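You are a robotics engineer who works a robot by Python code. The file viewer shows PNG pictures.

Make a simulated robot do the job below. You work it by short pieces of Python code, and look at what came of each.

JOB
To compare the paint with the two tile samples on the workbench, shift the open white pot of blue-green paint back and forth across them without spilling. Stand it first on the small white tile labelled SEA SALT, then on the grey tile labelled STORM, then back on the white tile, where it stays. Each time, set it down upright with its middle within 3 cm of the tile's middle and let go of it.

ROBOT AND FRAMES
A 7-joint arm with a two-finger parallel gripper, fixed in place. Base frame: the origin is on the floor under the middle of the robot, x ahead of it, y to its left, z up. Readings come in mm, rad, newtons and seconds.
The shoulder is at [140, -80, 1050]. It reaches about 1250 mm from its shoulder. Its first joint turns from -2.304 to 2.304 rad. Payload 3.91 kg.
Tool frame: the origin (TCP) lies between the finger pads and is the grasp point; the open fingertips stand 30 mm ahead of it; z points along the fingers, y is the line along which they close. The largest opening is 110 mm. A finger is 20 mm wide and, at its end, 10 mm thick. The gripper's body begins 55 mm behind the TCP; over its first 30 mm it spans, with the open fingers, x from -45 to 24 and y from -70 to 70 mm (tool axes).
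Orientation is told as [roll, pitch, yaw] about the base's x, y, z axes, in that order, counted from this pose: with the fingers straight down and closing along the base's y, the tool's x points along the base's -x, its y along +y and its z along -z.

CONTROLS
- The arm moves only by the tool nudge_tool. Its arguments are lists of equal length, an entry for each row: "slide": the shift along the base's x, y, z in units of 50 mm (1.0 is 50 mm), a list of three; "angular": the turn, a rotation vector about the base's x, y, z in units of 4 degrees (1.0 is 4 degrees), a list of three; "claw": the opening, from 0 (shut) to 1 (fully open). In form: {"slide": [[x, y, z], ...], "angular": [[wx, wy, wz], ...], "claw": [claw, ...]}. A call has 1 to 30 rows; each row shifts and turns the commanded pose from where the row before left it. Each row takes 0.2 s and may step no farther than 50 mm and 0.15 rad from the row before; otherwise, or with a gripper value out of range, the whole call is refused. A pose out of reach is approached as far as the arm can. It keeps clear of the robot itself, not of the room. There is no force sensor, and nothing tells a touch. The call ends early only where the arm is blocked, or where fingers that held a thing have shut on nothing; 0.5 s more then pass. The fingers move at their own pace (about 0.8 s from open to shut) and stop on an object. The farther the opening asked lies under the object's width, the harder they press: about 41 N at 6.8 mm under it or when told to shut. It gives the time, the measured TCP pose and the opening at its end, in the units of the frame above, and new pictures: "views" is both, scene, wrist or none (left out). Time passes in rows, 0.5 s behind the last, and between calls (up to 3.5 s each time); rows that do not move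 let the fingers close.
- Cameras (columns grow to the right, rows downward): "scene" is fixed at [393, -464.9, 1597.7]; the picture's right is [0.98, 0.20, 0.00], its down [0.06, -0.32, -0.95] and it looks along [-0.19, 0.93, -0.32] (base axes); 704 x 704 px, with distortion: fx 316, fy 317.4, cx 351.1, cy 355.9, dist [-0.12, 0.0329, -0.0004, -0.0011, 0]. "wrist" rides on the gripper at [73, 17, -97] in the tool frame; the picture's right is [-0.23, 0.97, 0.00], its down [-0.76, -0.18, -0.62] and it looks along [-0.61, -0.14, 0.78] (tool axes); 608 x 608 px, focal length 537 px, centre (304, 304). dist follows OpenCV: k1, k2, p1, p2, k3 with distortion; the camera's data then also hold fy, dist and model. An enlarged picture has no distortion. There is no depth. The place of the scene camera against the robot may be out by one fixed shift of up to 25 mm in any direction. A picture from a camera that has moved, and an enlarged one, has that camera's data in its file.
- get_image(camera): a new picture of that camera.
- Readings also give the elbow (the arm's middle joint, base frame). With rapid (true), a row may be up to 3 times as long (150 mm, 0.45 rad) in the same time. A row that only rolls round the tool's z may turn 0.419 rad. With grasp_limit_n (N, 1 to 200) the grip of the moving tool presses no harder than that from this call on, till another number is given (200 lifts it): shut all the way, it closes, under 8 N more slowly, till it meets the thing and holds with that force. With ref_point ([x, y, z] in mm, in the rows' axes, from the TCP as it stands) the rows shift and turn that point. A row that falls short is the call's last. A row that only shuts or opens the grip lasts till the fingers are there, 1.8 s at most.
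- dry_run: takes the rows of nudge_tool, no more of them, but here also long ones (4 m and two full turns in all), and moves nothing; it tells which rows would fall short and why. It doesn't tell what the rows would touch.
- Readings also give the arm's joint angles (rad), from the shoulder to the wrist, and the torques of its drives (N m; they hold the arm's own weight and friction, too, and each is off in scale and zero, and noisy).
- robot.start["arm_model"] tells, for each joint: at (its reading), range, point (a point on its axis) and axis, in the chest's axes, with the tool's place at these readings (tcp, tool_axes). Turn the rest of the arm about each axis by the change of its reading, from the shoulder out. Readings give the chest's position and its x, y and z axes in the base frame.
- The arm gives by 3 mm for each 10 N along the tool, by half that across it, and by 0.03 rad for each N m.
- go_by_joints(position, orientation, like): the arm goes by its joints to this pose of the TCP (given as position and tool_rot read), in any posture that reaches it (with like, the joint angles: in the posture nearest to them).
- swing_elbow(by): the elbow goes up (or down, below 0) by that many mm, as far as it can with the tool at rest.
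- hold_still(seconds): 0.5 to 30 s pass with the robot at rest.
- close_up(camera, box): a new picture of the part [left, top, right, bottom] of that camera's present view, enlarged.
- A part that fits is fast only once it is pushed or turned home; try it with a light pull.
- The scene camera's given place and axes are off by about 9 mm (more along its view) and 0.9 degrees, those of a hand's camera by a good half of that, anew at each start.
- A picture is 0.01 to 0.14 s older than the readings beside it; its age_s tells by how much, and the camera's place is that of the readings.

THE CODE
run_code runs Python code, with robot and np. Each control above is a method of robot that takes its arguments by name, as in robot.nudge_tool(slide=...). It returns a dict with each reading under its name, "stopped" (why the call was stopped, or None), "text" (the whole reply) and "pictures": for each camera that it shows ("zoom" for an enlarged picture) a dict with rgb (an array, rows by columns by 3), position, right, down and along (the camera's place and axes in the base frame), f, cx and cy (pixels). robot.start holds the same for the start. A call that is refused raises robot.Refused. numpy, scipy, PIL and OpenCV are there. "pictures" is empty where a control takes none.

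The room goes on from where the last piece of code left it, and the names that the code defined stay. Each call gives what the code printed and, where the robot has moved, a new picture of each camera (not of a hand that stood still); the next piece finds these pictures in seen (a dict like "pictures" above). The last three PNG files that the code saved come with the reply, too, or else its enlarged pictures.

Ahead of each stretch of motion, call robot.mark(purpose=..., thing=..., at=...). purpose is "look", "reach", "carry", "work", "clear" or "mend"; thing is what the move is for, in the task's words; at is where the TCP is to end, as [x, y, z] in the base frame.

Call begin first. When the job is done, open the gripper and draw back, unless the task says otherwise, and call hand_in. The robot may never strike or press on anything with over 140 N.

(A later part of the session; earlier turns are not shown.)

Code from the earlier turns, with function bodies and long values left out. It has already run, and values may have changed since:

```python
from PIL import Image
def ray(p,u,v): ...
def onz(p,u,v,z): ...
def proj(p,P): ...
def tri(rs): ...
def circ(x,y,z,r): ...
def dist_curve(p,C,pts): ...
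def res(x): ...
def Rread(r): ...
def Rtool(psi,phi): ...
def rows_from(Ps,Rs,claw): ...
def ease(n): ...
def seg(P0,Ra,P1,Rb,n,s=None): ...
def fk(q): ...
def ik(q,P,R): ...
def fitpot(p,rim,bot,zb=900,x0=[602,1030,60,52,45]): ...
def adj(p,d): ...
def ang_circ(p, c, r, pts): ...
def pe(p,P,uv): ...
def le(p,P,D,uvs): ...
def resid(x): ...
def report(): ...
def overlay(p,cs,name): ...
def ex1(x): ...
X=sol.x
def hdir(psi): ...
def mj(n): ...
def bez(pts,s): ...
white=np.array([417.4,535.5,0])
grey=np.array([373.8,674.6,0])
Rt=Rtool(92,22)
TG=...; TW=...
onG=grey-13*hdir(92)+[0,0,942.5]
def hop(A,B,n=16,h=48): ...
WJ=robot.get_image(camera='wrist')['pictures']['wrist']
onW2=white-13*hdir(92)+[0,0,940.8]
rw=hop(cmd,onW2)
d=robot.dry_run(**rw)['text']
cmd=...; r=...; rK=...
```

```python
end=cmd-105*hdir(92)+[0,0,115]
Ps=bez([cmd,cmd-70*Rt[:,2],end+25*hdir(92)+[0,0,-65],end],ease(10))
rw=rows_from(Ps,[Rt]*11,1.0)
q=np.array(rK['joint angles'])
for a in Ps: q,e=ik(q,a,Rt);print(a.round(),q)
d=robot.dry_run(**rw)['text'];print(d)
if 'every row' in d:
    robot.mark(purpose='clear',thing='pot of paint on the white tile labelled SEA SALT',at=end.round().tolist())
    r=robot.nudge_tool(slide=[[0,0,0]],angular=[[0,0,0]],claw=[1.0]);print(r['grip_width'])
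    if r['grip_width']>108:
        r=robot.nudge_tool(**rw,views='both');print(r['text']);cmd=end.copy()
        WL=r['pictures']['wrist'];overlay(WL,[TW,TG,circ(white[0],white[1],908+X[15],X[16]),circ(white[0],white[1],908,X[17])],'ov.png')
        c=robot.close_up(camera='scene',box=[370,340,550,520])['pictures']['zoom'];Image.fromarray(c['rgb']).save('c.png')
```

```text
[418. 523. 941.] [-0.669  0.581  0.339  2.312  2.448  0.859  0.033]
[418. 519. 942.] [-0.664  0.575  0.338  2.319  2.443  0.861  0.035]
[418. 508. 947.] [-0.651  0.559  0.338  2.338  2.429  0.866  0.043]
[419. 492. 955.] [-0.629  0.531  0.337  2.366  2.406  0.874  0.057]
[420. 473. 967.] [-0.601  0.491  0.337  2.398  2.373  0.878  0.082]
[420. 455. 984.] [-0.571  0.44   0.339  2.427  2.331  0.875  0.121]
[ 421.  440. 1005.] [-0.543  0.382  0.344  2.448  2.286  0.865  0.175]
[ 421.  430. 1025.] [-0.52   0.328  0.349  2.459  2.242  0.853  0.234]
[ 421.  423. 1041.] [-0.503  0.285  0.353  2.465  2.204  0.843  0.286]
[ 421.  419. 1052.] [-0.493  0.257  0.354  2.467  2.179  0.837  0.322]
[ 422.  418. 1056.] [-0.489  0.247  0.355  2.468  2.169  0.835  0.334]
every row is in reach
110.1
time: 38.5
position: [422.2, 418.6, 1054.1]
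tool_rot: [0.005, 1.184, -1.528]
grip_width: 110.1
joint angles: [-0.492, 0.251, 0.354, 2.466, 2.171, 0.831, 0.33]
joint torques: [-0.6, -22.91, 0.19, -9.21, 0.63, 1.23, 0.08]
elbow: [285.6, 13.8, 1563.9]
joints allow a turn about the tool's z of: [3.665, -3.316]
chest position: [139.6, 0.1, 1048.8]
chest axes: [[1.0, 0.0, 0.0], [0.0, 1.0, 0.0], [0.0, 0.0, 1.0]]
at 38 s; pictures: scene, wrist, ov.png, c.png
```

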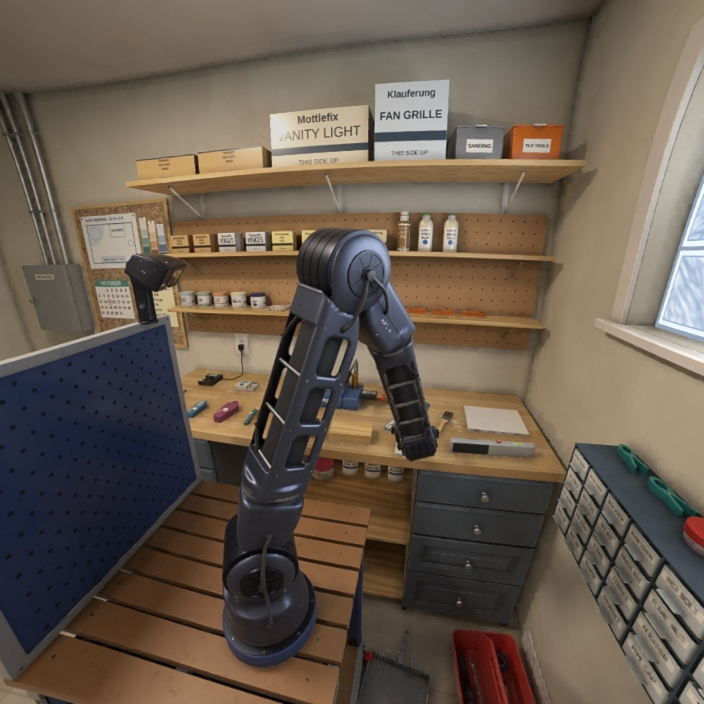

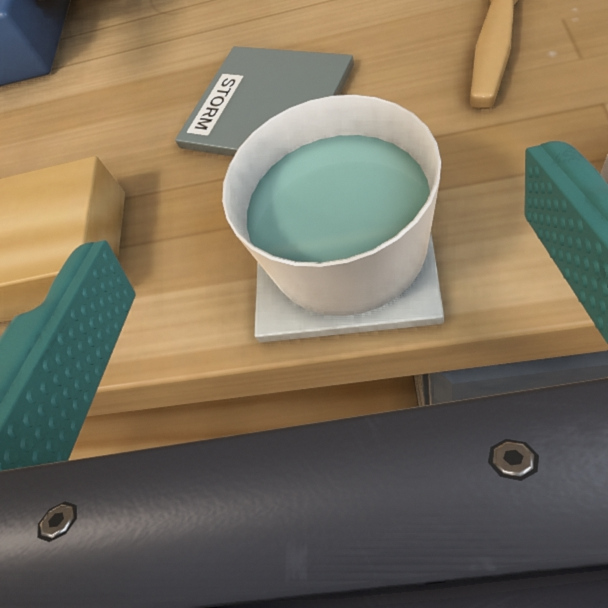

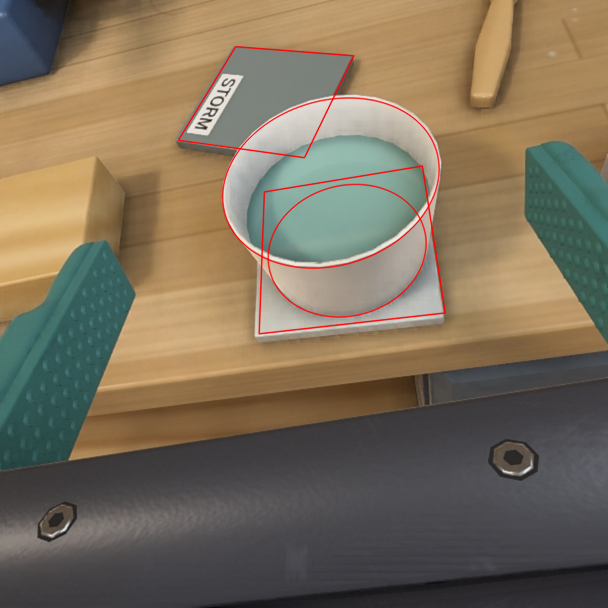

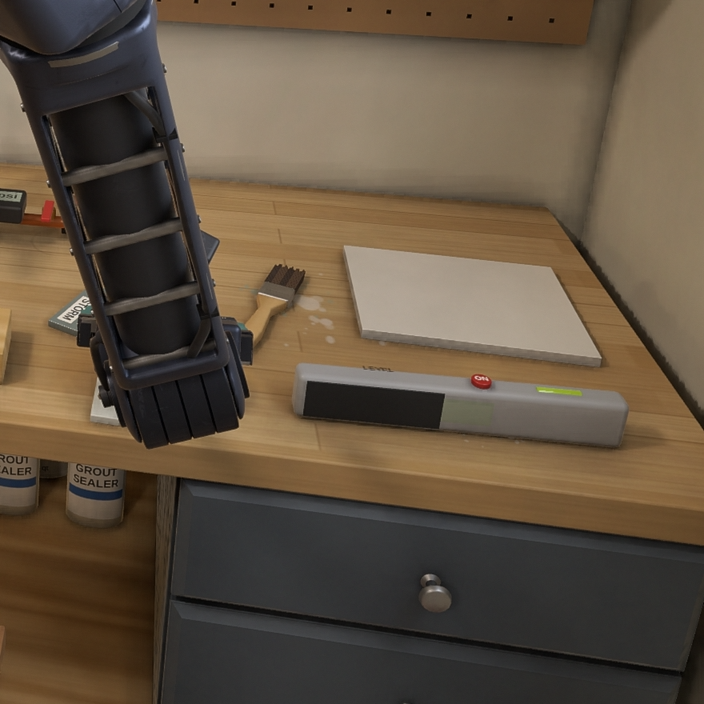

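Request:
hand_in()

```text
Handed in.
```

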